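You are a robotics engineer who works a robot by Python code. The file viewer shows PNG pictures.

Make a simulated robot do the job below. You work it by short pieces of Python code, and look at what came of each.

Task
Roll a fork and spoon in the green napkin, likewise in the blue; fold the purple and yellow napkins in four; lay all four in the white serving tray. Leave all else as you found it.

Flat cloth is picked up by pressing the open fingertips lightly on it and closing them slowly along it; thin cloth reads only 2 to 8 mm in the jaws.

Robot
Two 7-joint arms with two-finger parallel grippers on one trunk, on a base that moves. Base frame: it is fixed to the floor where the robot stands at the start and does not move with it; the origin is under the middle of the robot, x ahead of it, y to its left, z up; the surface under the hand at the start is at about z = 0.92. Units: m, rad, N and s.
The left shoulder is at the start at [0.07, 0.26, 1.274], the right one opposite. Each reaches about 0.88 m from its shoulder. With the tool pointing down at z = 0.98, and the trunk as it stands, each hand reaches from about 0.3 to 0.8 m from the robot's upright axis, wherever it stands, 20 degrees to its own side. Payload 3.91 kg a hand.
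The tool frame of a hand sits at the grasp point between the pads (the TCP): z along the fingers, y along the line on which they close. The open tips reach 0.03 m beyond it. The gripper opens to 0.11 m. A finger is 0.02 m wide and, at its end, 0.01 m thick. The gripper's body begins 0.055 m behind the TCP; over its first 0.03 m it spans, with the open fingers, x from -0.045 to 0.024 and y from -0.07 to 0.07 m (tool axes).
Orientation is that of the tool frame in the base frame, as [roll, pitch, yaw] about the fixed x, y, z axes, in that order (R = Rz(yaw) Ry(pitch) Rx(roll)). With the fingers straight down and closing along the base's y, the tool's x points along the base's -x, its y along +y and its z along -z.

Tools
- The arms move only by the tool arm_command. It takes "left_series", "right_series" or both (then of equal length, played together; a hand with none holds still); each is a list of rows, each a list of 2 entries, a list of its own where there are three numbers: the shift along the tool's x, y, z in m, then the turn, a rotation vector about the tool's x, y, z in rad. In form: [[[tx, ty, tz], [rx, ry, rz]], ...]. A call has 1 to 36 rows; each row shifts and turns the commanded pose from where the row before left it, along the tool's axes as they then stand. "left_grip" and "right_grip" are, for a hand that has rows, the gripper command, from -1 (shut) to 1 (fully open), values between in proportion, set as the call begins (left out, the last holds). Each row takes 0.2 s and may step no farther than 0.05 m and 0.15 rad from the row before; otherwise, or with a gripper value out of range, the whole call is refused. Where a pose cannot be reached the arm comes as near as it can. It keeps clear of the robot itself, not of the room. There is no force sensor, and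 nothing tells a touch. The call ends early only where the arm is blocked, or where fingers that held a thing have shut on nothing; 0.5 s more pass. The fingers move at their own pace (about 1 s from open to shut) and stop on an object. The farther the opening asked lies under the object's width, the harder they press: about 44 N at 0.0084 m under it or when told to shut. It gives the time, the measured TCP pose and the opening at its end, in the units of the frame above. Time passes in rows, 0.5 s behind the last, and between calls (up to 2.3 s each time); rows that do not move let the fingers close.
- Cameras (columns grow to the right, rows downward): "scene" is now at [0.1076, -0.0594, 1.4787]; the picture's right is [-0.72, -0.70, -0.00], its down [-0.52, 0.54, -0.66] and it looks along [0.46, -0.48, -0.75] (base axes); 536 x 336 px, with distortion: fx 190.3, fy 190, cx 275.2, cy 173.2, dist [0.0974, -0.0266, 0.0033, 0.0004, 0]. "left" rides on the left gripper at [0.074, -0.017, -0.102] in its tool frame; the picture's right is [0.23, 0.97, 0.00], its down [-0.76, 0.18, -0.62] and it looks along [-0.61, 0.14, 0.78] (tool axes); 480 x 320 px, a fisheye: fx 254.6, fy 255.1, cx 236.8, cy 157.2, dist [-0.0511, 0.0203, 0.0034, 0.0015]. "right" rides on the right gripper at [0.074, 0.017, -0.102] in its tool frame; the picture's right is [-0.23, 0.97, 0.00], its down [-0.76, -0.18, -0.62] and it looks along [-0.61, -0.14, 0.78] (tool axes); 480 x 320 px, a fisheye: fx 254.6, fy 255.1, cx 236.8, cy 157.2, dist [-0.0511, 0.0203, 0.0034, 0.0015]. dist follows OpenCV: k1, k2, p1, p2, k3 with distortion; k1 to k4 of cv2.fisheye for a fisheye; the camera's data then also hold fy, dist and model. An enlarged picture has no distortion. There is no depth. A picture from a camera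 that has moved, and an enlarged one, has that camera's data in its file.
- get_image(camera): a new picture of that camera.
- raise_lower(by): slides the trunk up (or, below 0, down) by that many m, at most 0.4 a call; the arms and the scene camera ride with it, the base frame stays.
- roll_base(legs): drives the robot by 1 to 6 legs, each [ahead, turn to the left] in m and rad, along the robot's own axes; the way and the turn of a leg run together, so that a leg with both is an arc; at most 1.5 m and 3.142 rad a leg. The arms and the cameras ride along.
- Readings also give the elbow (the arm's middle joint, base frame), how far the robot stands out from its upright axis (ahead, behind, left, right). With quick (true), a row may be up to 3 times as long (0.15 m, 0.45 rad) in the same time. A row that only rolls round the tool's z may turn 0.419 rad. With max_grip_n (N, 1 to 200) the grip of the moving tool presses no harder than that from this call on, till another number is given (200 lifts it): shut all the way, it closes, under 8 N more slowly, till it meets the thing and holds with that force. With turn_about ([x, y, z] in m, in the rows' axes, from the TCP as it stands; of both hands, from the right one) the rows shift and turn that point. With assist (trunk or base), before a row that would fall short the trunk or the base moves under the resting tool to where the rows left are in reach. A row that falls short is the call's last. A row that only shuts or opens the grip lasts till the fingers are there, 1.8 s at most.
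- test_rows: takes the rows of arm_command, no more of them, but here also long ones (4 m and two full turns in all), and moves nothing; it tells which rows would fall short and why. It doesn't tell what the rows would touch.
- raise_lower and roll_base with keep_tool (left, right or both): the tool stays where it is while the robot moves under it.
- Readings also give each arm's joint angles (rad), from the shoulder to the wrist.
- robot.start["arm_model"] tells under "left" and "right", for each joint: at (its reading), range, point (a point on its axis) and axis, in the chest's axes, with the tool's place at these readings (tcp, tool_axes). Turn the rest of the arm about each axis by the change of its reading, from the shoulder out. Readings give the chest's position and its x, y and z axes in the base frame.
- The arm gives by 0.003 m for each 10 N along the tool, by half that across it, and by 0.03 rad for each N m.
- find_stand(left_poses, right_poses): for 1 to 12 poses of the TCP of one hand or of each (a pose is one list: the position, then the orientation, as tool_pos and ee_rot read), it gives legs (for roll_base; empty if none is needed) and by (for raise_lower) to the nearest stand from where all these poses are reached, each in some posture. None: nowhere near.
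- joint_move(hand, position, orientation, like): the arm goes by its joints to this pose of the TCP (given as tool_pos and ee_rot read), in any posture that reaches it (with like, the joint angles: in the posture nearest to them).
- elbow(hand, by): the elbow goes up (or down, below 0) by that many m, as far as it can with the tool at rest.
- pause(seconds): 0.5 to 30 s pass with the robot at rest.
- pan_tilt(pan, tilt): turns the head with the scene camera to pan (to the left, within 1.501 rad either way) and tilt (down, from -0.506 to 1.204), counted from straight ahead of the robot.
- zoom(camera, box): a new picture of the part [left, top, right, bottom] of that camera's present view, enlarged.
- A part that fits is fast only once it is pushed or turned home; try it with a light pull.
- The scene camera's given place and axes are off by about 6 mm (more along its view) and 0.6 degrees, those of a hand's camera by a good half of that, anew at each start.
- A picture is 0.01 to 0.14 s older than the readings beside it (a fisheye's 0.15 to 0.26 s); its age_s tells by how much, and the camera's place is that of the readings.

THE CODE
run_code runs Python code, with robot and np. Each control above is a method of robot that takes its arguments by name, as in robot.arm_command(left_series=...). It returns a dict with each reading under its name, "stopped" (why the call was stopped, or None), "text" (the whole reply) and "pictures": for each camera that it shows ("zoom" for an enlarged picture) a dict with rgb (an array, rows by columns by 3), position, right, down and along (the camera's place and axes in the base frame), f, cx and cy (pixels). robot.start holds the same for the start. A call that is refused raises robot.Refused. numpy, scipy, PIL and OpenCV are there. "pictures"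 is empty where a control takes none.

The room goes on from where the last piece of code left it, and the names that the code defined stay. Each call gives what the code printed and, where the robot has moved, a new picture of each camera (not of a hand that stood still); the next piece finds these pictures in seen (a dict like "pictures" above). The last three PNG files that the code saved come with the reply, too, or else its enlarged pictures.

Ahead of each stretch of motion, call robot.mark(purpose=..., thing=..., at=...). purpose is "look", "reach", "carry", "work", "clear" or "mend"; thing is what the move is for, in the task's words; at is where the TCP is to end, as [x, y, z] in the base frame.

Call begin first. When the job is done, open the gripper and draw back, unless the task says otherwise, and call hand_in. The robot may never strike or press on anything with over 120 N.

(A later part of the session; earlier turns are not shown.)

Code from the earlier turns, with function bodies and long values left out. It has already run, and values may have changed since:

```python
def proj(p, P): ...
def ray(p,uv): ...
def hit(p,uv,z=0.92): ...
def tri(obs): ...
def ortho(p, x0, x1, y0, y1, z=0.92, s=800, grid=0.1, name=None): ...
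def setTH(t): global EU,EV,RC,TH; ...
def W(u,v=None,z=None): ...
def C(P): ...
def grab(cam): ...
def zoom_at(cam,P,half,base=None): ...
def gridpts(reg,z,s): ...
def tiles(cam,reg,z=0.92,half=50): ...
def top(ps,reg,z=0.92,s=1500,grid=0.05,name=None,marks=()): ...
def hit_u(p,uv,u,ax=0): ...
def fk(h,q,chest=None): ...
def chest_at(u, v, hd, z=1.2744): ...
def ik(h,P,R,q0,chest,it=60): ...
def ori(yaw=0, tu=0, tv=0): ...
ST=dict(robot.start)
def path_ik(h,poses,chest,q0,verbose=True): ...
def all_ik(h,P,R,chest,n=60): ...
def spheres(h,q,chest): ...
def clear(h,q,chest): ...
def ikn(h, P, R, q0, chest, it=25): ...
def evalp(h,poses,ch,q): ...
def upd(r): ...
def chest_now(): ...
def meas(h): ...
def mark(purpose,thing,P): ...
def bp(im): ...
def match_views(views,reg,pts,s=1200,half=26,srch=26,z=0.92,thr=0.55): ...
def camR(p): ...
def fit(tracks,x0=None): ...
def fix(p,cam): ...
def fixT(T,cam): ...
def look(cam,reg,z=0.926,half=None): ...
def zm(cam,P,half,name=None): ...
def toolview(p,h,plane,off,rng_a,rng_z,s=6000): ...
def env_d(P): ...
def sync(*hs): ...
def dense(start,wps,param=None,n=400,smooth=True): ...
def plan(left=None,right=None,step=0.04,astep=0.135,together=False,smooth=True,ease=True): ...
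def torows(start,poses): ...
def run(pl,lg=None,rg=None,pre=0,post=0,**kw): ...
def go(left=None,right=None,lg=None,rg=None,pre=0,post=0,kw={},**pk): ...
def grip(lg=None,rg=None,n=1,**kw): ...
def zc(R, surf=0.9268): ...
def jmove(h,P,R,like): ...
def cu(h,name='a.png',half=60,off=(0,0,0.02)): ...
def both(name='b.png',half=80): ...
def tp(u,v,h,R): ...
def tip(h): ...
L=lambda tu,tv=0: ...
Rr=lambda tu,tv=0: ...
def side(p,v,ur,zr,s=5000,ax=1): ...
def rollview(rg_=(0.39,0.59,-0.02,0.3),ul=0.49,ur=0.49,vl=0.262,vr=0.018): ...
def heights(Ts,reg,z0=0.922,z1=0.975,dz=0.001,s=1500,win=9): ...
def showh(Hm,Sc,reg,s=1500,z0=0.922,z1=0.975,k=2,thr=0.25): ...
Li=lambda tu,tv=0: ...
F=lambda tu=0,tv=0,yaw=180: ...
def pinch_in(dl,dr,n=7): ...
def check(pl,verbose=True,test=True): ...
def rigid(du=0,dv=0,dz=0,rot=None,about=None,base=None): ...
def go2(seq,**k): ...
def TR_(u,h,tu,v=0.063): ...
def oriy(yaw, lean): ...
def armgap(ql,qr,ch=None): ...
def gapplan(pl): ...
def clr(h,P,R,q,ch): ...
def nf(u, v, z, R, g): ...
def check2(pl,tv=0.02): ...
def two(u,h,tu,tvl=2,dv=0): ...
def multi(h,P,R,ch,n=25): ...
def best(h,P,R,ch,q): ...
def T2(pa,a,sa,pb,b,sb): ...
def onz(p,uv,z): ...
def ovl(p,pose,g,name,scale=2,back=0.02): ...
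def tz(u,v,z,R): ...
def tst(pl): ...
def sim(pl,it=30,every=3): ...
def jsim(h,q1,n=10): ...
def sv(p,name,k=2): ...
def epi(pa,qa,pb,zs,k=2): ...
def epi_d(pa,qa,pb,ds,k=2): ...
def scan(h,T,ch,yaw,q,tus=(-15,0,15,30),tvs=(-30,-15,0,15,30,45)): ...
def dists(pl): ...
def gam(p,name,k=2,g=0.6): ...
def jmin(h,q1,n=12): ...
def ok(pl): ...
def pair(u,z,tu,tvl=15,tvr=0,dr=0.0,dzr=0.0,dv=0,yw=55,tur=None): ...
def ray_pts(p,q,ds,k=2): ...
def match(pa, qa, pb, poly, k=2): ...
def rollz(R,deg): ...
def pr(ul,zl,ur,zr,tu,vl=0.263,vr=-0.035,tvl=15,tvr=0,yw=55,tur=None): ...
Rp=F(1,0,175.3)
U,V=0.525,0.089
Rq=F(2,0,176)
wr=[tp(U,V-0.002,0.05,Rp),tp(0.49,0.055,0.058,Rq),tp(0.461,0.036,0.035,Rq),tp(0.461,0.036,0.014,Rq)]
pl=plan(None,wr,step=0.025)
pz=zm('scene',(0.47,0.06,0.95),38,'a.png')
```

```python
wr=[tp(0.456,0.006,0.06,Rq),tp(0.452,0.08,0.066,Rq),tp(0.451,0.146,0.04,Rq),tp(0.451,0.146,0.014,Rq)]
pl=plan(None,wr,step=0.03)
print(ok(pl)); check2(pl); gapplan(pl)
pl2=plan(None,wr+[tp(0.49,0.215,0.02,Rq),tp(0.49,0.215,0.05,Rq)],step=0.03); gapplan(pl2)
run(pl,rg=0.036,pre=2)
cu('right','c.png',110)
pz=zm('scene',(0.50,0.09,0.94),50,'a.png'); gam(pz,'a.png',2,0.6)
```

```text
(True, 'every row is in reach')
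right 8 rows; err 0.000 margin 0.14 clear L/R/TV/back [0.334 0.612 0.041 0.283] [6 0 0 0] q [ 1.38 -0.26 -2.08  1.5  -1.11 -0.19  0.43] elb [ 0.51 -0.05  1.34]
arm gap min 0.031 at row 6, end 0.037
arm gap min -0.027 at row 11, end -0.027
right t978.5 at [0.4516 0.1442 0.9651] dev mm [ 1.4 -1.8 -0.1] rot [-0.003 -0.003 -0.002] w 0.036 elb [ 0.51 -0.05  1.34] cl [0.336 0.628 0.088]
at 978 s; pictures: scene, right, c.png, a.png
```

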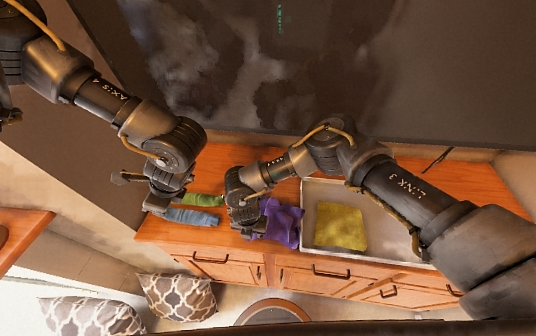

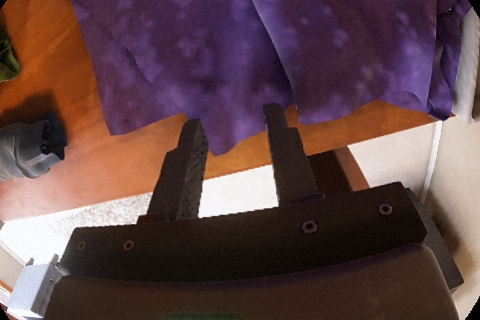

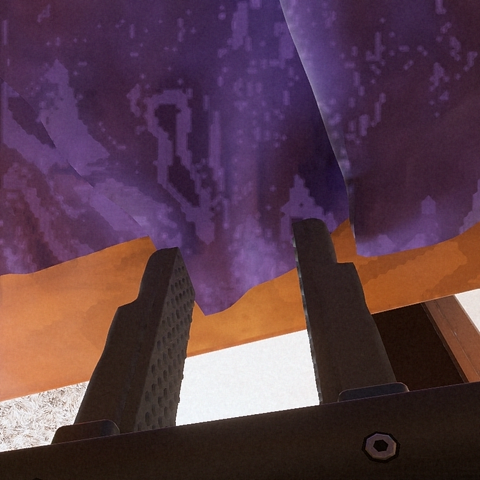

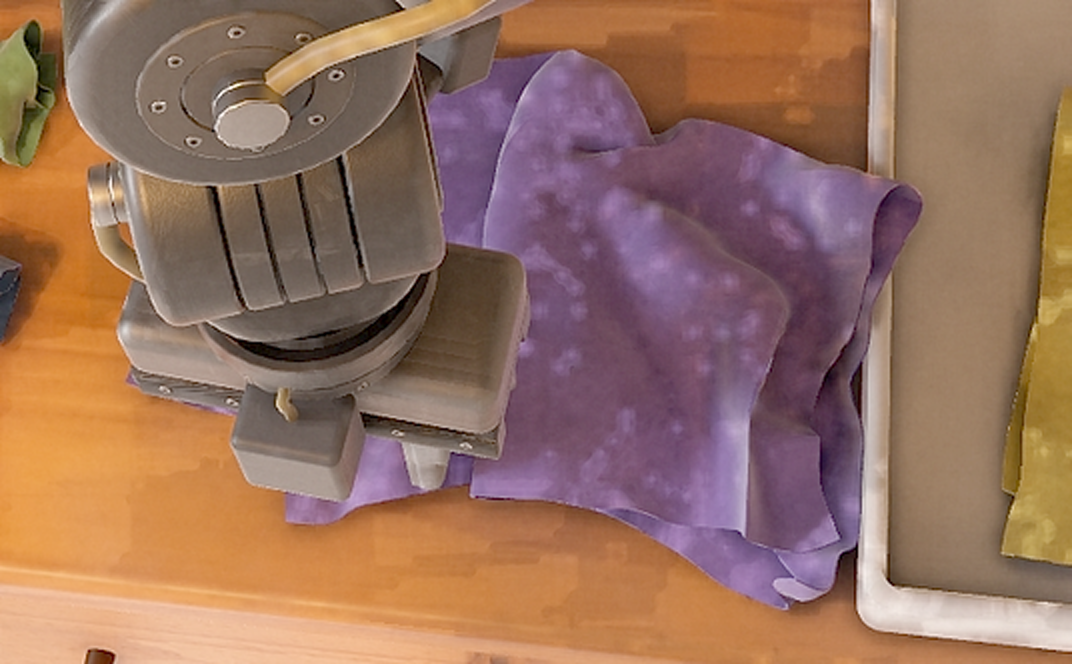

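```python
pc=cu('right','c.png',110)
try:
    for px in [(150,238),(205,315),(230,310),(255,285),(295,267),(345,225),(0,275),(80,253),(40,140),(100,205),(357,255),(280,0)]:
        print(px,np.round(onz(pc,px,0.929),4))
except Exception as e: print(e,type(pc))
for tv in (12,18,24):
    pl2=plan(None,[tp(0.452,0.146,0.015,Rq),tp(0.49,0.215,0.02,F(2,tv,176)),tp(0.49,0.215,0.05,F(2,tv,176))],step=0.03); gapplan(pl2); check2(pl2)
```

```text
(150, 238) [0.4649 0.1737 0.929 ]
(205, 315) [0.4282 0.1666 0.929 ]
(230, 310) [0.4277 0.1565 0.929 ]
(255, 285) [0.4359 0.144  0.929 ]
(295, 267) [0.4391 0.1279 0.929 ]
(345, 225) [0.4502 0.1078 0.929 ]
(0, 275) [0.467  0.2333 0.929 ]
(80, 253) [0.4667 0.2002 0.929 ]
(40, 140) [0.5049 0.1926 0.929 ]
(100, 205) [0.4808 0.1848 0.929 ]
(357, 255) [0.4376 0.1057 0.929 ]
(280, 0) [0.5175 0.1135 0.929 ]
arm gap min 0.030 at row 4, end 0.030
right 5 rows; err 0.000 margin 0.16 clear L/R/TV/back [0.286 0.628 0.081 0.323] [4 0 4 4] q [ 1.36 -0.21 -1.91  1.39 -1.04 -0.22  0.23] elb [ 0.52 -0.06  1.34]
arm gap min 0.047 at row 0, end 0.060
right 5 rows; err 0.000 margin 0.19 clear L/R/TV/back [0.297 0.628 0.071 0.313] [4 0 4 4] q [ 1.34 -0.13 -1.89  1.48 -0.94 -0.29  0.18] elb [ 0.53 -0.09  1.33]
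arm gap min 0.047 at row 0, end 0.090
right 6 rows; err 0.000 margin 0.19 clear L/R/TV/back [0.306 0.627 0.066 0.308] [3 5 5 5] q [ 1.29 -0.04 -1.87  1.55 -0.85 -0.35  0.11] elb [ 0.53 -0.12  1.31]
at 978 s; pictures: scene, c.png
```

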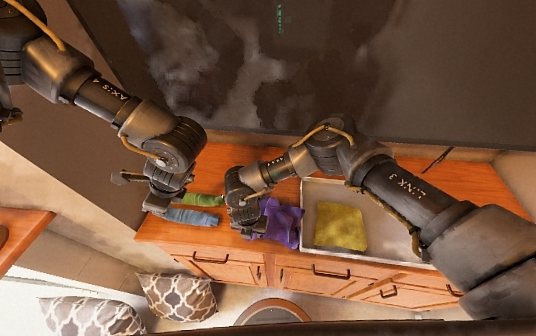

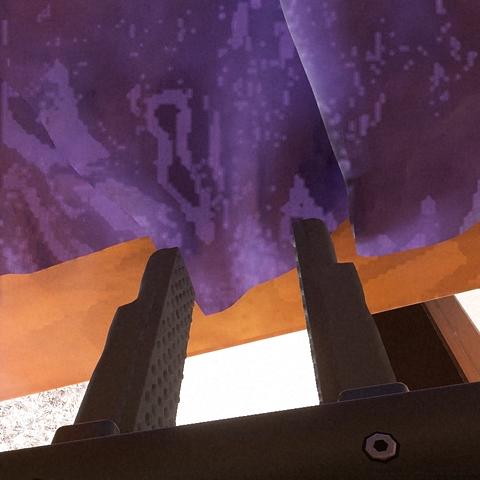

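```python
go(None,[tp(0.453,0.146,-0.0016,Rq)],step=0.01)
grip(None,0.0,1,max_grip_n=7)
print(ST['right_width'],tip('right'))
grip(None,0.0,1,max_grip_n=20)
print(ST['right_width'])
if ST['right_width']>0.0008:
    go(None,[tp(0.459,0.156,0.018,F(2,3,177)),tp(0.486,0.196,0.018,F(2,12,184))],step=0.014)
cu('right','c.png',130)
pz=zm('scene',(0.50,0.12,0.94),50,'a.png'); gam(pz,'a.png',2,0.6)
```

```text
right t979.5 at [0.4534 0.1445 0.9514] dev mm [ 1.2 -1.5  1.8] rot [-0.001 -0.005 -0.001] w 0.036 elb [ 0.51 -0.05  1.32] cl [0.335 0.628 0.091]
right t982.0 at [0.4537 0.1447 0.9516] dev mm [ 1.5 -1.3  2. ] rot [-0.001 -0.009  0.   ] w 0.0021 elb [ 0.51 -0.05  1.32] cl [0.335 0.628 0.091]
0.0021 [0.45473208 0.14462415 0.92762326]
right t982.5 at [0.4539 0.1446 0.9516] dev mm [ 1.8 -1.4  2. ] rot [-0.001 -0.     0.001] w 0.0022 elb [ 0.51 -0.05  1.32] cl [0.336 0.628 0.09 ]
0.0022
right t984.2 at [0.4872 0.1895 0.9691] dev mm [ 2.  -1.5  0.4] rot [ 0.001  0.    -0.002] w 0.0022 elb [ 0.52 -0.07  1.33] cl [0.308 0.628 0.078]
at 984 s; pictures: scene, right, c.png, a.png
```

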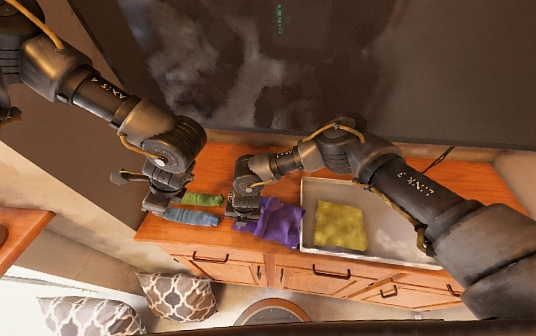

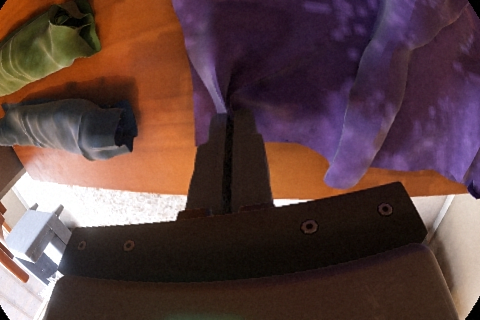

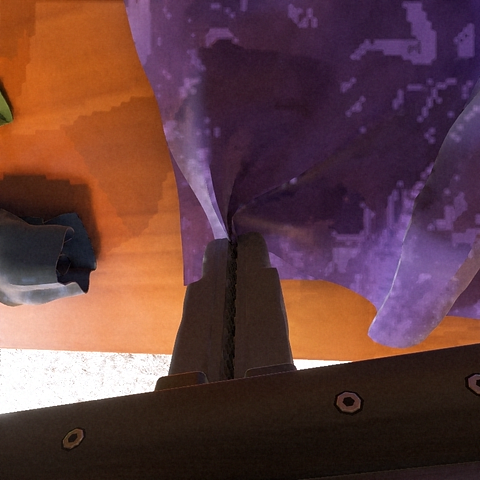

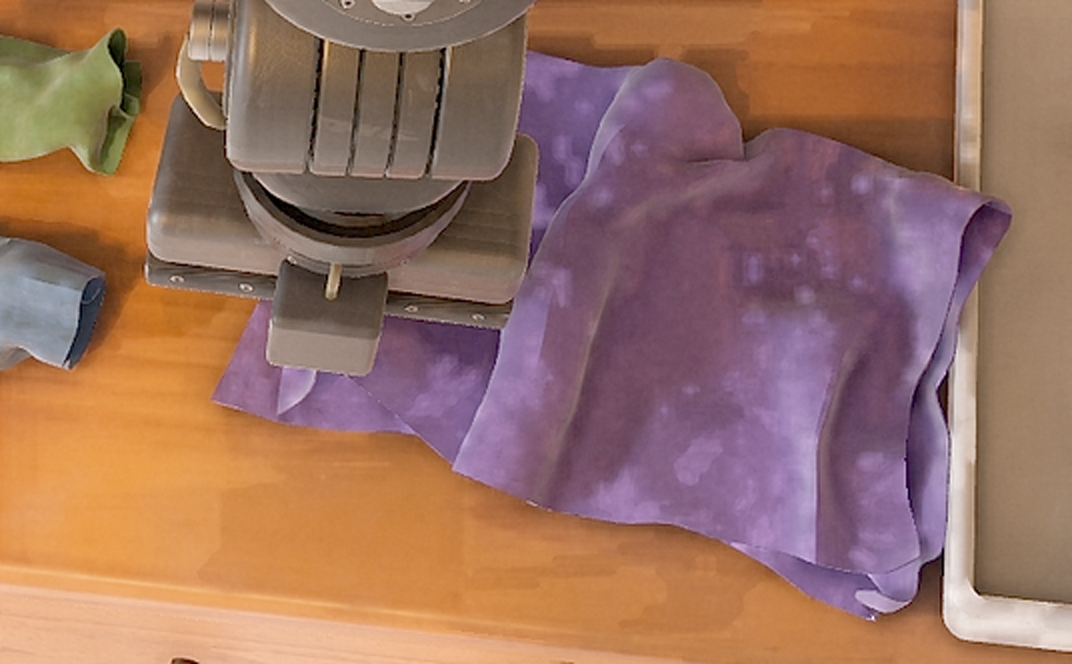

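```python
Rf=F(1,0,178)
wl=[tz(0.475,0.43,1.11,L(6,32))]
wr=[tp(0.486,0.196,0.042,F(2,11,184)),tp(0.52,0.192,0.045,F(1,5,180)),tp(0.546,0.189,0.034,Rf),tp(0.546,0.189,0.018,Rf)]
pl=plan(wl,wr,step=0.025)
print(ok(pl)); check2(pl); gapplan(pl)
print(len(pl['left']),len(pl['right']))
for wl2 in ([tz(0.46,0.45,1.14,L(6,36))],[tz(0.44,0.45,1.12,L(6,36))],[tz(0.475,0.45,1.09,L(6,36))]):
    pl2=plan(wl2,wr,step=0.025); print(ok(pl2)); check2(pl2); gapplan(pl2)
```

```text
(True, 'every row is in reach')
left 6 rows; err 0.000 margin 0.13 clear L/R/TV/back [0.042 1.058 0.141 0.38 ] [5 0 5 5] q [ 1.92  0.29 -2.44  2.17 -1.32 -0.21  1.62] elb [0.44 0.43 1.53]
right 6 rows; err 0.000 margin 0.06 clear L/R/TV/back [0.292 0.628 0.077 0.275] [4 4 0 4] q [ 1.35 -0.34 -2.03  0.97 -1.13  0.02 -0.01] elb [ 0.49 -0.02  1.33]
arm gap min 0.041 at row 2, end 0.050
6 6
(True, 'every row is in reach')
left 6 rows; err 0.000 margin 0.09 clear L/R/TV/back [0.046 1.058 0.151 0.393] [5 0 0 0] q [ 1.99  0.28 -2.48  2.26 -1.36 -0.18  1.67] elb [0.43 0.43 1.55]
right 6 rows; err 0.000 margin 0.06 clear L/R/TV/back [0.292 0.628 0.077 0.275] [4 4 0 4] q [ 1.35 -0.34 -2.03  0.97 -1.13  0.02 -0.01] elb [ 0.49 -0.02  1.33]
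arm gap min 0.046 at row 1, end 0.072
(True, 'every row is in reach')
left 6 rows; err 0.000 margin 0.07 clear L/R/TV/back [0.048 1.058 0.151 0.393] [5 0 0 0] q [ 1.93  0.27 -2.49  2.31 -1.37 -0.24  1.77] elb [0.44 0.43 1.53]
right 6 rows; err 0.000 margin 0.06 clear L/R/TV/back [0.292 0.628 0.077 0.275] [4 4 0 4] q [ 1.35 -0.34 -2.03  0.97 -1.13  0.02 -0.01] elb [ 0.49 -0.02  1.33]
arm gap min 0.046 at row 1, end 0.072
(True, 'every row is in reach')
left 6 rows; err 0.000 margin 0.09 clear L/R/TV/back [0.045 1.058 0.146 0.38 ] [5 0 5 5] q [ 1.85  0.28 -2.48  2.12 -1.36 -0.26  1.63] elb [0.45 0.43 1.5 ]
right 6 rows; err 0.000 margin 0.06 clear L/R/TV/back [0.292 0.628 0.077 0.275] [4 4 0 4] q [ 1.35 -0.34 -2.03  0.97 -1.13  0.02 -0.01] elb [ 0.49 -0.02  1.33]
arm gap min 0.028 at row 3, end 0.035
at 984 s; pictures: scene
```

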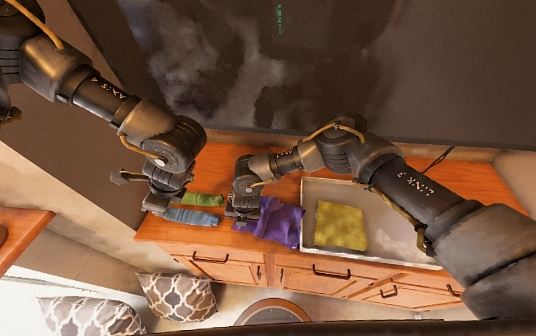

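```python
mark('mend','purple napkin',(0.546,0.189,0.97))
run(pl,rg=0.05,pre=2)
pc=cu('right','c.png',130)
pz=zm('scene',(0.50,0.12,0.94),50,'a.png'); gam(pz,'a.png',2,0.6)
```

```text
left t987.0 at [0.472  0.4196 1.1293] dev mm [-0.6  2.3 -0.9] rot [-0.007  0.004  0.001] w 0.0259 elb [0.44 0.44 1.52] cl [0.037 1.095 0.141]
right t987.0 at [0.5473 0.1872 0.9699] dev mm [ 1.7 -1.8  0.7] rot [-0.004 -0.006 -0.002] w 0.05 elb [ 0.49 -0.02  1.34] cl [0.293 0.628 0.089]
at 987 s; pictures: scene, right, left, c.png, a.png
```

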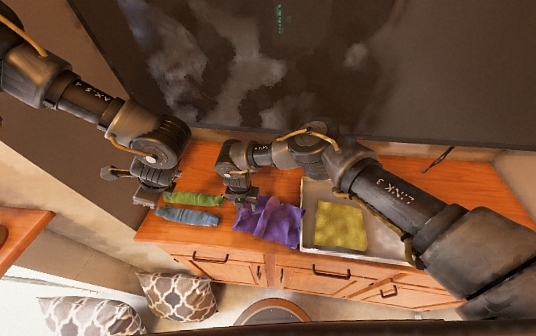

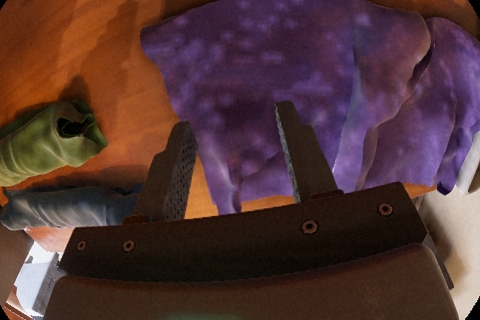

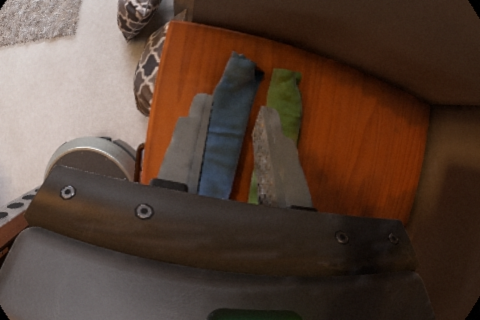

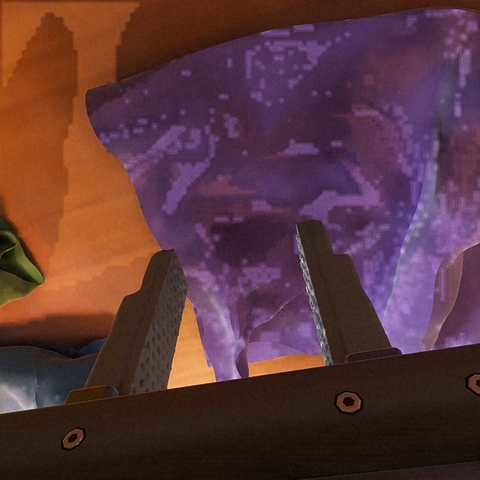

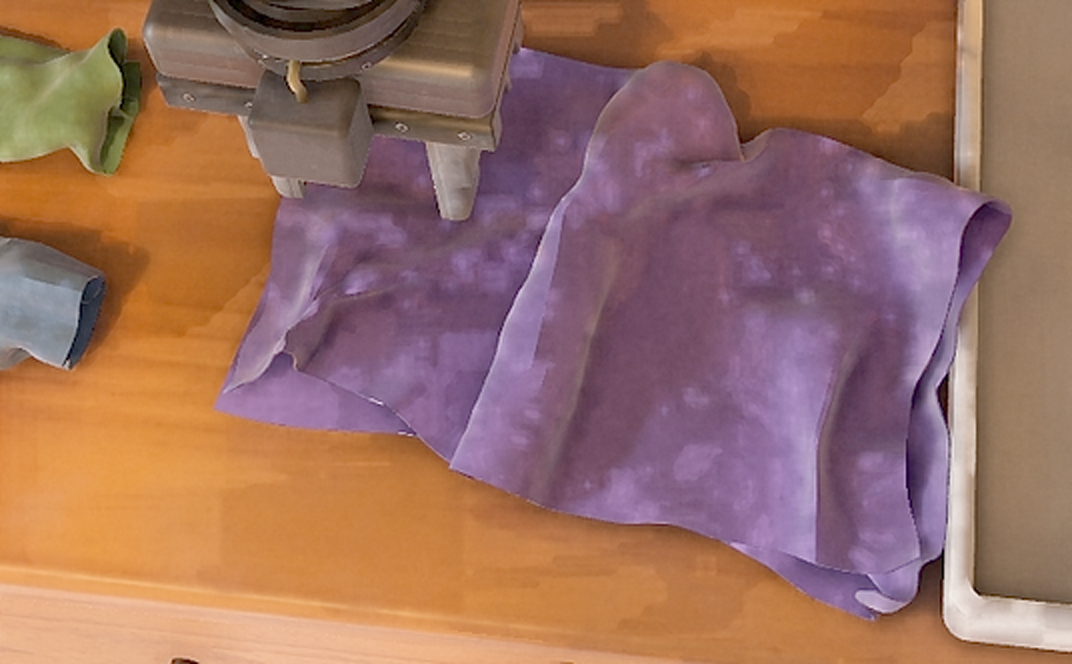

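```python
for px in [(88,92),(100,135),(133,185),(160,245),(190,305),(215,375),(385,300),(420,190),(440,130)]:
    print(px,np.round(onz(pc,px,0.932),4))
Vg=0.178
go(None,[tp(0.545,Vg,0.008,Rf),tp(0.545,Vg,-0.003,Rf)],step=0.01)
grip(None,0.0,1,max_grip_n=7)
print(ST['right_width'],tip('right'))
pc=cu('right','c.png',90)
pz=zm('scene',(0.50,0.12,0.94),50,'a.png'); gam(pz,'a.png',2,0.6)
```

```text
(88, 92) [0.619  0.2229 0.932 ]
(100, 135) [0.6053 0.2257 0.932 ]
(133, 185) [0.5847 0.222  0.932 ]
(160, 245) [0.5565 0.2221 0.932 ]
(190, 305) [0.5205 0.2208 0.932 ]
(215, 375) [0.4664 0.2246 0.932 ]
(385, 300) [0.4982 0.1243 0.932 ]
(420, 190) [0.5524 0.109  0.932 ]
(440, 130) [0.574  0.1026 0.932 ]
right t988.2 at [0.5457 0.1761 0.9515] dev mm [ 1.1 -1.9  3.3] rot [ 0.001 -0.009 -0.003] w 0.0499 elb [ 0.5  -0.03  1.33] cl [0.305 0.628 0.089]
right t991.3 at [0.5459 0.1773 0.9515] dev mm [ 1.3 -0.7  3.3] rot [-0.002 -0.001 -0.002] w 0.0119 elb [ 0.5  -0.02  1.33] cl [0.303 0.629 0.087]
0.0119 [0.54635774 0.17720524 0.92750436]
at 991 s; pictures: scene, right, c.png, a.png
```

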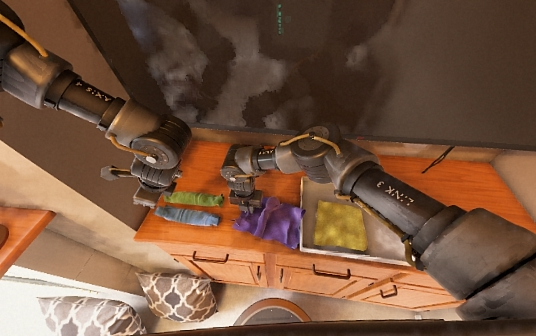

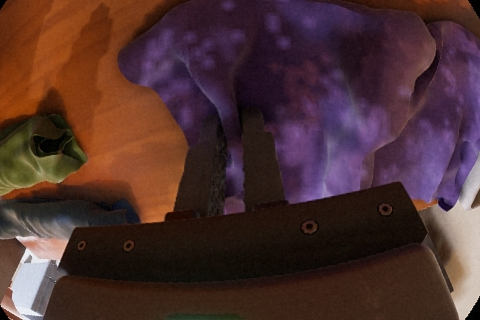

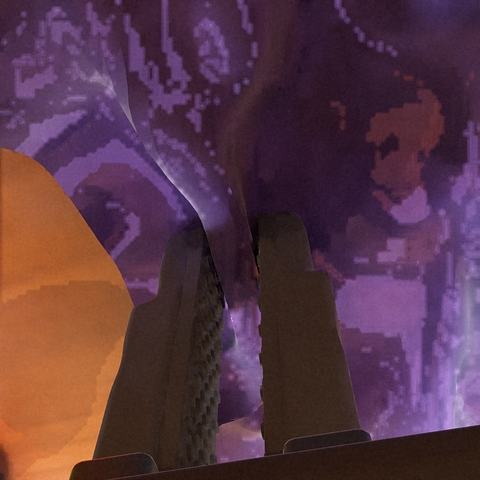

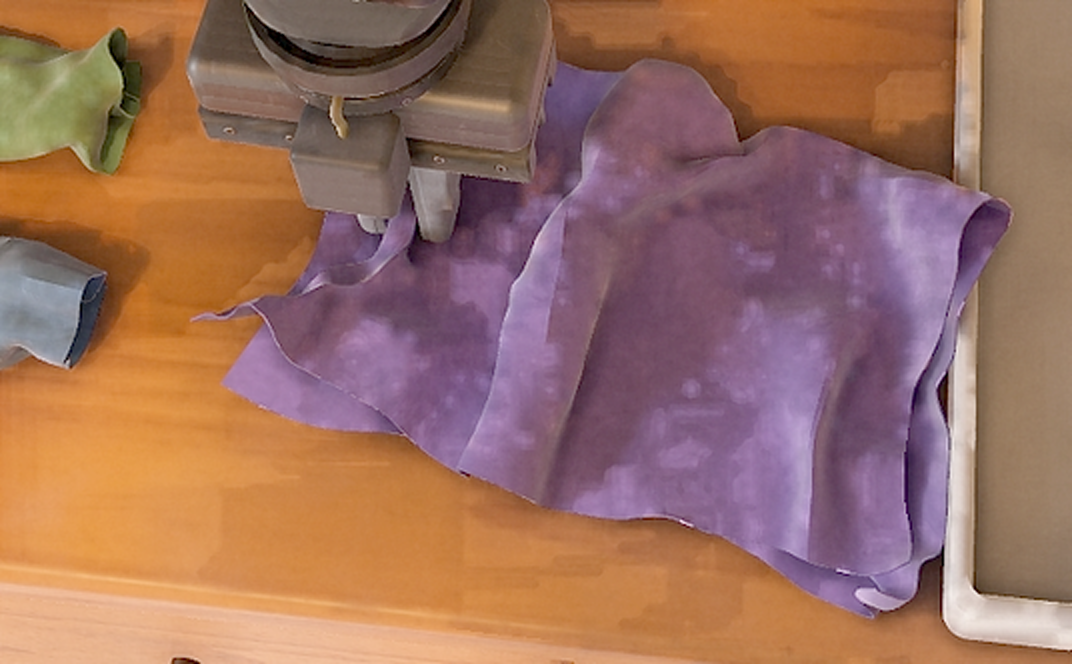

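```python
grip(None,0.0,1,max_grip_n=30)
print(ST['right_width'])
go(None,[tp(0.545,Vg+0.008,0.032,F(1,3,178))],step=0.012)
pc=cu('right','c.png',110)
pz=zm('scene',(0.51,0.17,0.94),32,'a.png'); gam(pz,'a.png',2,0.6)
```

```text
right t991.7 at [0.5459 0.1771 0.9515] dev mm [ 1.3 -0.9  3.3] rot [ 0.001 -0.002 -0.001] w 0.0107 elb [ 0.5  -0.03  1.33] cl [0.304 0.629 0.087]
0.0107
right t992.9 at [0.5463 0.1836 0.9842] dev mm [ 1.7 -1.2  1. ] rot [-0.006 -0.005 -0.001] w 0.0099 elb [ 0.51 -0.04  1.35] cl [0.3   0.628 0.085]
at 993 s; pictures: scene, right, c.png, a.png
```

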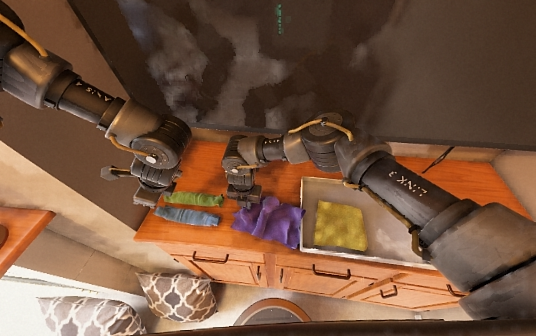

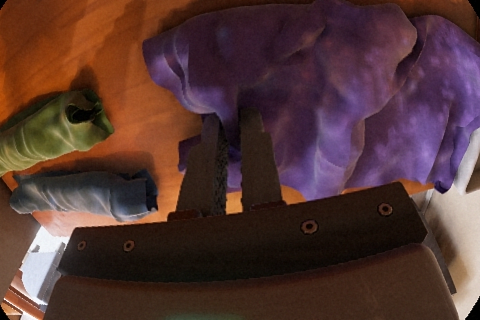

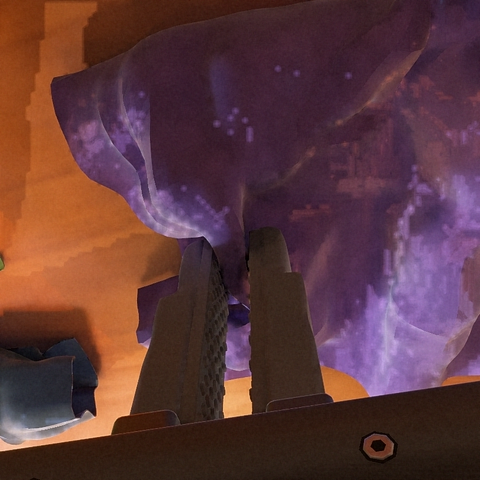

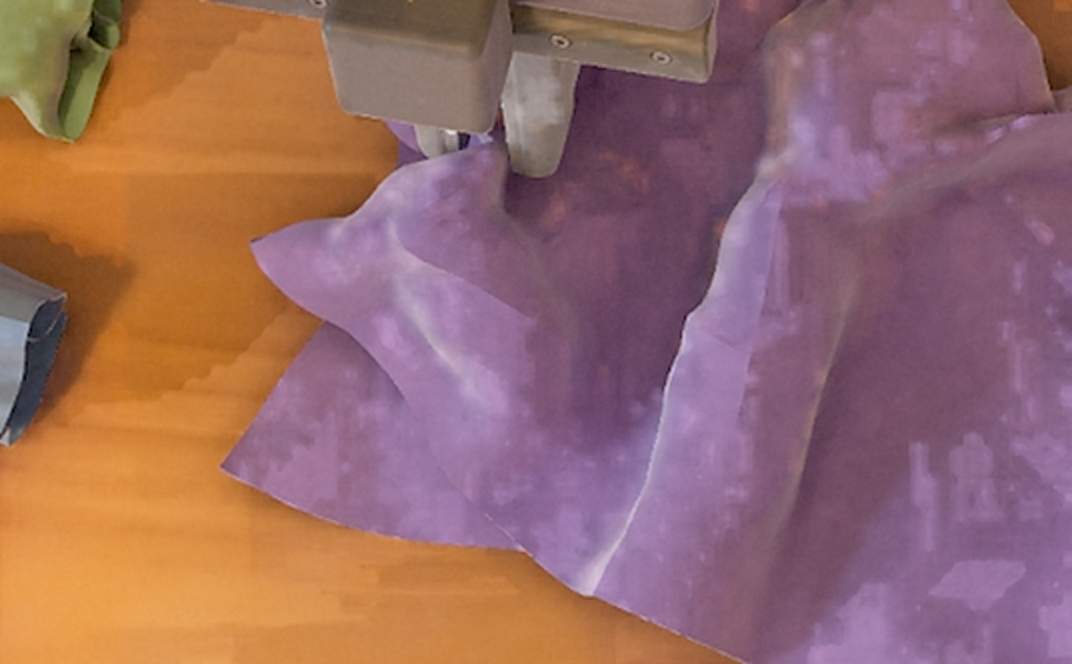

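```python
wr=[tp(0.548,0.195,0.075,F(1,8,178)),tp(0.55,0.228,0.085,F(1,16,178))]
pl=plan(None,wr,step=0.015)
print(ok(pl)); check2(pl); gapplan(pl)
run(pl)
pc=cu('right','c.png',150)
pz=zm('scene',(0.51,0.13,0.95),52,'a.png'); gam(pz,'a.png',2,0.6)
```

```text
(True, 'every row is in reach')
right 7 rows; err 0.000 margin 0.14 clear L/R/TV/back [0.281 0.628 0.069 0.271] [6 0 4 6] q [ 1.44 -0.17 -1.89  1.27 -0.97 -0.06  0.06] elb [ 0.53 -0.07  1.37]
arm gap min 0.054 at row 2, end 0.061
right t994.9 at [0.5516 0.2207 1.0359] dev mm [ 2.  -0.7  0.6] rot [-0.004 -0.001  0.003] w 0.0099 elb [ 0.53 -0.07  1.37] cl [0.281 0.628 0.07 ]
at 995 s; pictures: scene, right, c.png, a.png
```

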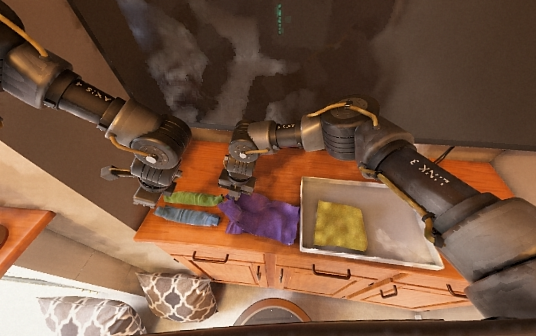

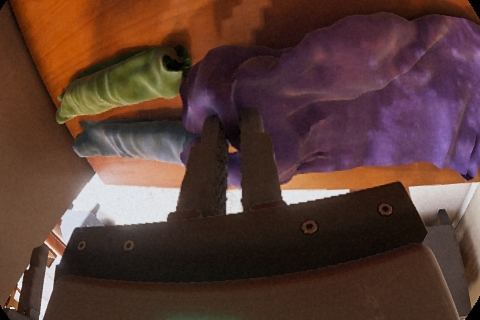

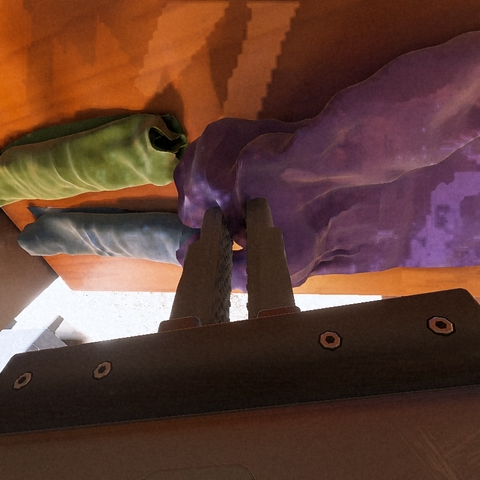

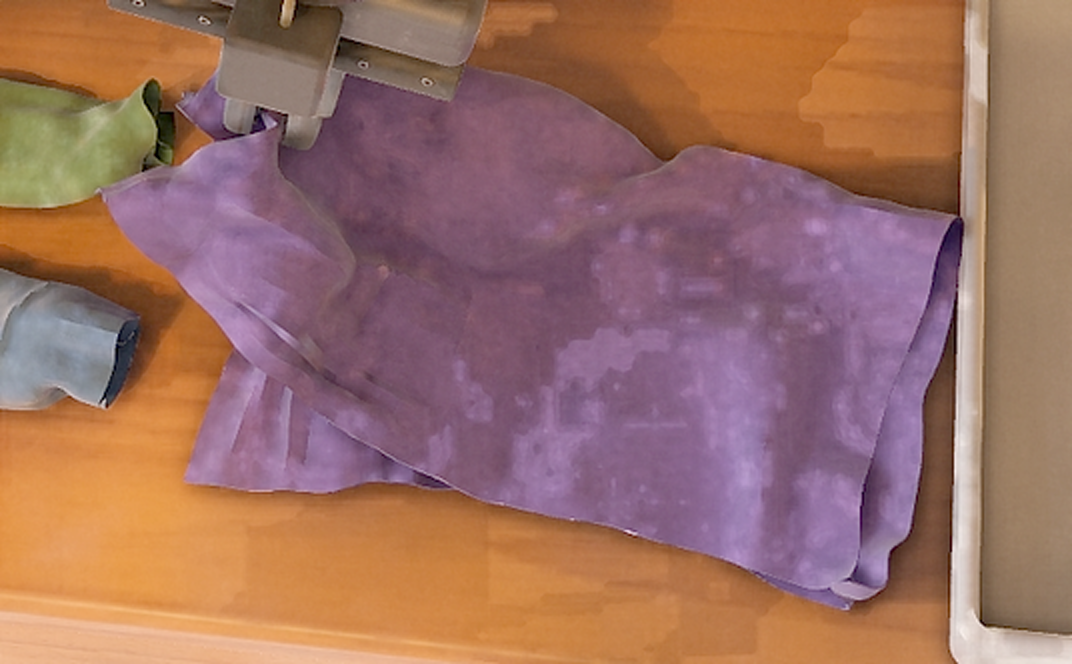

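```python
wr=[tp(0.554,0.238,0.06,F(1,17,178)),tp(0.556,0.243,0.034,F(1,18,178))]
pl=plan(None,wr,step=0.015)
print(ok(pl)); check2(pl); gapplan(pl)
run(pl)
pc=cu('right','c.png',150)
pz=zm('scene',(0.51,0.16,0.95),52,'a.png'); gam(pz,'a.png',2,0.6)
```

```text
(True, 'every row is in reach')
right 5 rows; err 0.000 margin 0.19 clear L/R/TV/back [0.269 0.628 0.068 0.265] [4 2 4 4] q [ 1.32 -0.21 -1.9   1.09 -0.9  -0.08 -0.09] elb [ 0.51 -0.06  1.32]
arm gap min 0.063 at row 0, end 0.088
right t996.2 at [0.5574 0.234  0.9844] dev mm [ 1.8 -1.6  0.4] rot [-0.006 -0.002  0.   ] w 0.0099 elb [ 0.52 -0.06  1.33] cl [0.27  0.628 0.069]
at 996 s; pictures: scene, right, c.png, a.png
```

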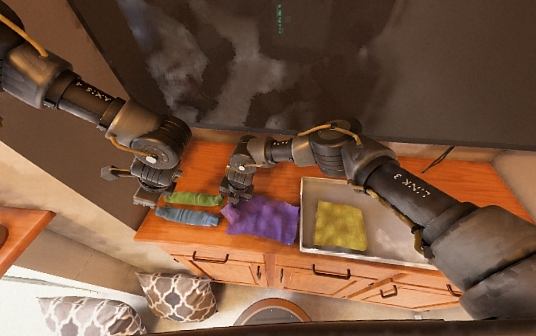

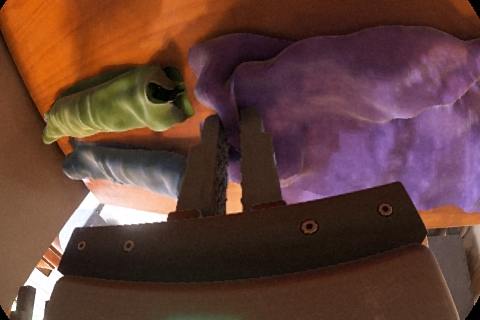

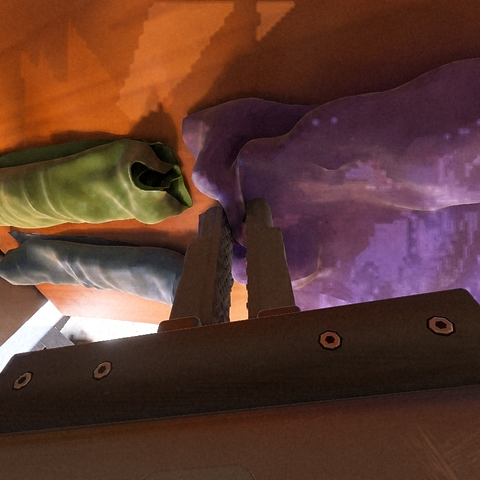

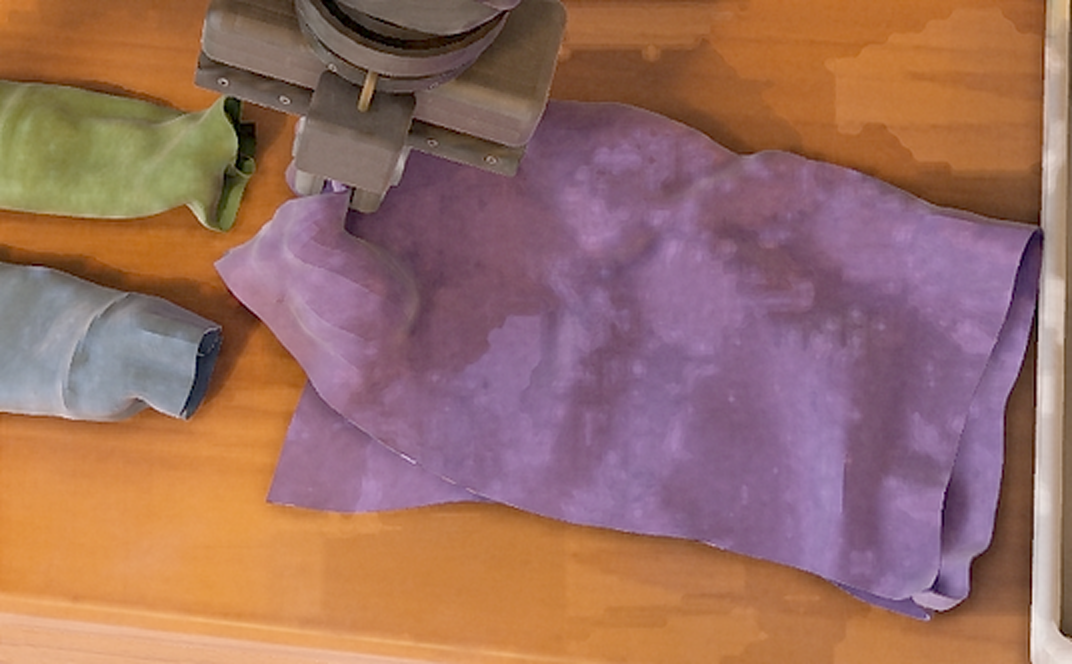

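```python
for n,px,z in [('low L corner',(267,502),.927),('low near',(350,513),.927),('low near',(480,502),.927),('low left',(307,380),.927),('top near',(350,420),.935),('top near',(415,462),.93),('top near',(570,520),.93),('top near',(700,542),.935),('top near',(820,578),.93),('top R corner',(925,597),.935),('top R',(945,490),.94),('top R',(985,365),.94),('low R',(928,618),.927),('low R bend',(968,595),.933),('low R',(990,545),.933),('low R',(1005,410),.933),('far R',(1038,230),.945),('top L corner',(216,263),.97),('blue end front',(187,418),.94),('blue front',(80,420),.935),('blue end back',(220,328),.945),('far',(930,207),.94),('far',(740,155),.945),('far',(570,102),.95)]:
    print(n,np.round(onz(pz,(px[0]/2,px[1]/2),z),3))
for px,z in [((183,120),.94),((240,98),.94),((320,105),.94),((190,200),.94)]:
    print(px,np.round(onz(pc,px,z),3))
```

```text
low L corner [0.446 0.246 0.927]
low near [0.446 0.215 0.927]
low near [0.455 0.17  0.927]
low left [0.493 0.243 0.927]
top near [0.477 0.222 0.935]
top near [0.466 0.196 0.93 ]
top near [0.451 0.137 0.93 ]
top near [0.447 0.09  0.935]
top near [0.441 0.047 0.93 ]
top R corner [0.437 0.011 0.935]
top R [0.473 0.007 0.94 ]
top R [ 0.522 -0.005  0.94 ]
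low R [0.433 0.009 0.927]
low R bend [ 0.44  -0.004  0.933]
low R [ 0.458 -0.01   0.933]
low R [ 0.509 -0.013  0.933]
far R [ 0.577 -0.022  0.945]
top L corner [0.515 0.275 0.97 ]
blue end front [0.469 0.279 0.94 ]
blue front [0.465 0.318 0.935]
blue end back [0.502 0.275 0.945]
far [0.585 0.019 0.94 ]
far [0.596 0.095 0.945]
far [0.609 0.164 0.95 ]
(183, 120) [0.606 0.266 0.94 ]
(240, 98) [0.609 0.234 0.94 ]
(320, 105) [0.6  0.2  0.94]
(190, 200) [0.562 0.28  0.94 ]
at 996 s; pictures: none, as the robot has not moved
```

```python
Rd=F(2,18,178)
wr=[tp(0.553,0.236,0.062,F(1,18,178)),tp(0.50,0.226,0.066,Rd),tp(0.456,0.224,0.04,Rd)]
pl=plan(None,wr,step=0.025)
print(ok(pl)); check2(pl); gapplan(pl)
run(pl,rg=0.026,pre=2)
pc=cu('right','c.png',130)
pz=zm('scene',(0.51,0.16,0.95),52,'a.png'); gam(pz,'a.png',2,0.6)
```

```text
(True, 'every row is in reach')
right 7 rows; err 0.000 margin 0.20 clear L/R/TV/back [0.272 0.628 0.069 0.265] [0 1 0 0] q [ 1.29 -0.16 -1.88  1.51 -0.98 -0.37  0.2 ] elb [ 0.52 -0.08  1.31]
arm gap min 0.062 at row 4, end 0.071
right t999.1 at [0.4567 0.2148 0.9906] dev mm [ 1.5 -1.8  0.6] rot [-0.003 -0.001  0.002] w 0.0259 elb [ 0.52 -0.08  1.32] cl [0.289 0.628 0.079]
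at 999 s; pictures: scene, right, c.png, a.png
```

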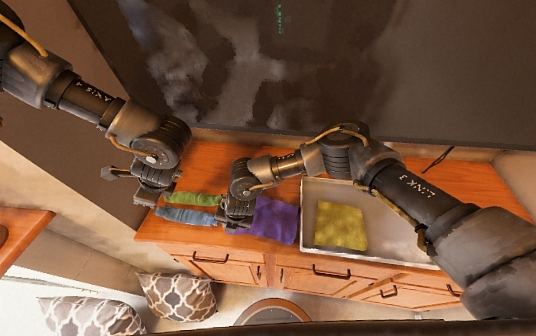

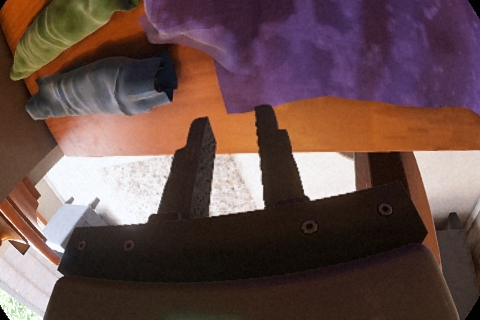

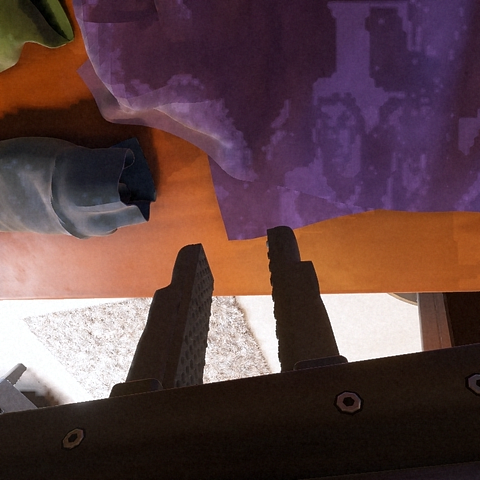

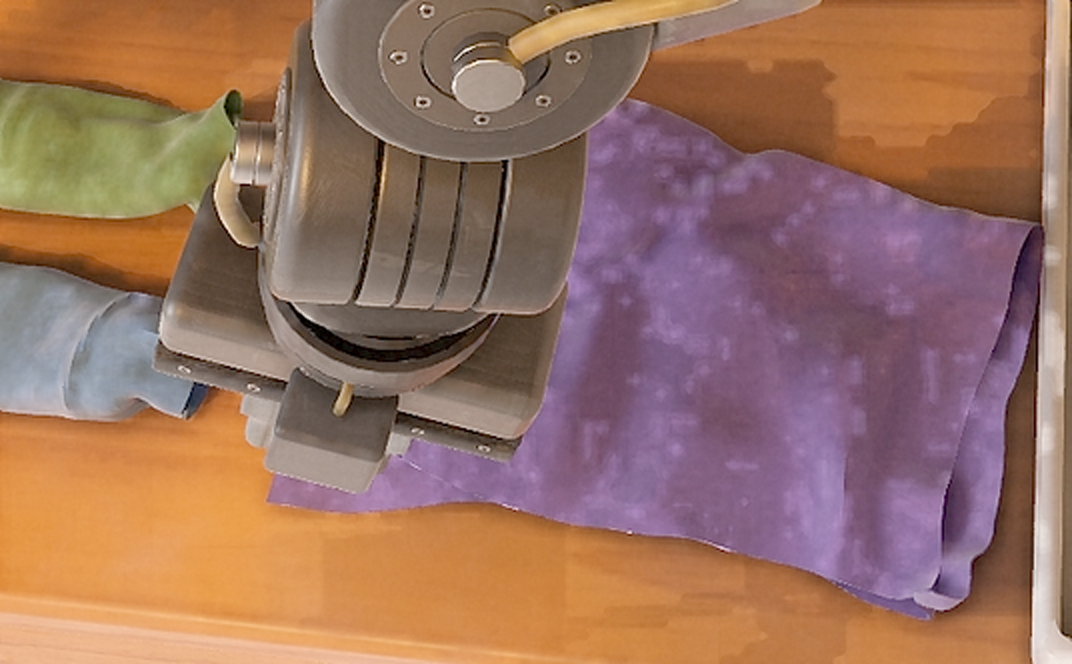

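```python
for n,px,z in [('low corner',(228,240),.927),('low near',(300,226),.927),('low near',(360,211),.927),('low left',(208,155),.927),('top near',(250,182),.93),('top near',(300,192),.929),('top near',(350,208),.929),('top near',(210,150),.935),('top near',(150,127),.94),('top near',(110,120),.945),('top corner',(78,68),.945),('blue end',(150,220),.935),('blue end',(157,190),.93),('blue front',(80,237),.935)]:
    print(n,np.round(onz(pc,px,z),4))
gam(pc,'c.png',2,0.6)
```

```text
low corner [0.4453 0.2464 0.927 ]
low near [0.4498 0.2053 0.927 ]
low near [0.4546 0.1766 0.927 ]
low left [0.4909 0.2432 0.927 ]
top near [0.4762 0.2245 0.93  ]
top near [0.4679 0.202  0.929 ]
top near [0.4575 0.1806 0.929 ]
top near [0.4946 0.2374 0.935 ]
top near [0.5098 0.2598 0.94  ]
top near [0.5166 0.2746 0.945 ]
top corner [0.537  0.2791 0.945 ]
blue end [0.4654 0.2846 0.935 ]
blue end [0.4793 0.2763 0.93  ]
blue front [0.4597 0.3405 0.935 ]
at 999 s; pictures: c.png
```

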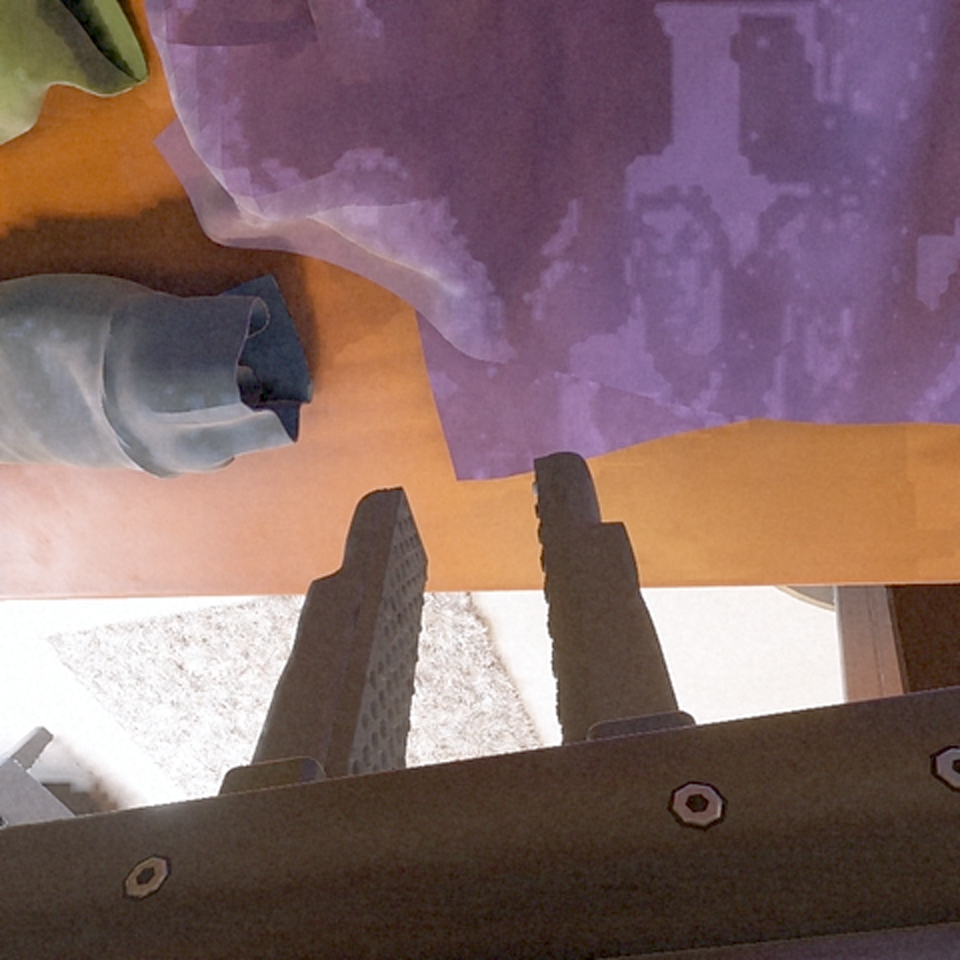

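```python
go(None,[tp(0.455,0.229,0.012,Rd),tp(0.455,0.229,-0.0005,Rd)],rg=0.002,step=0.012,kw=dict(max_grip_n=20))
print(tip('right'))
pc=cu('right','c.png',110)
```

```text
right t1000.5 at [0.4561 0.2197 0.9524] dev mm [ 1.9 -1.9  2.9] rot [-0.005 -0.006  0.002] w 0.0 elb [ 0.51 -0.07  1.29] cl [0.285 0.628 0.092]
[0.45700672 0.22697391 0.92955862]
at 1001 s; pictures: scene, right, c.png
```

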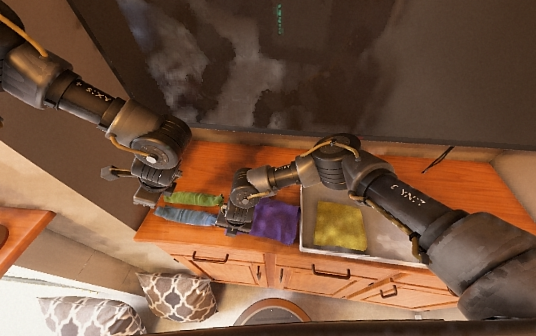

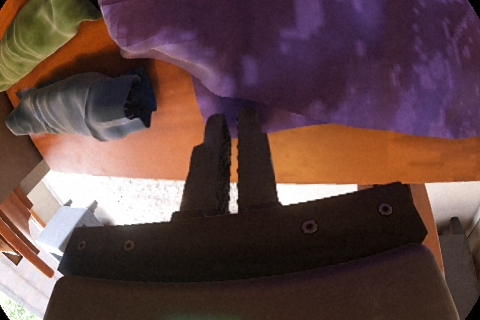

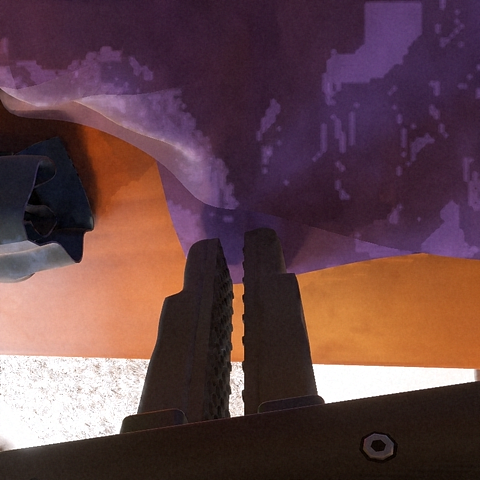

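```python
go(None,[tp(0.455,0.267,0.0,Rd)],step=0.01)
print(tip('right'))
pc=cu('right','c.png',130)
pz=zm('scene',(0.51,0.13,0.95),52,'a.png'); gam(pz,'a.png',2,0.6)
```

```text
right t1001.9 at [0.4558 0.2581 0.9525] dev mm [ 1.7 -1.5  2.5] rot [-0.007 -0.004  0.002] w 0.0 elb [ 0.49 -0.04  1.29] cl [0.246 0.628 0.111]
[0.45673551 0.26539076 0.92964268]
at 1002 s; pictures: scene, right, c.png, a.png
```

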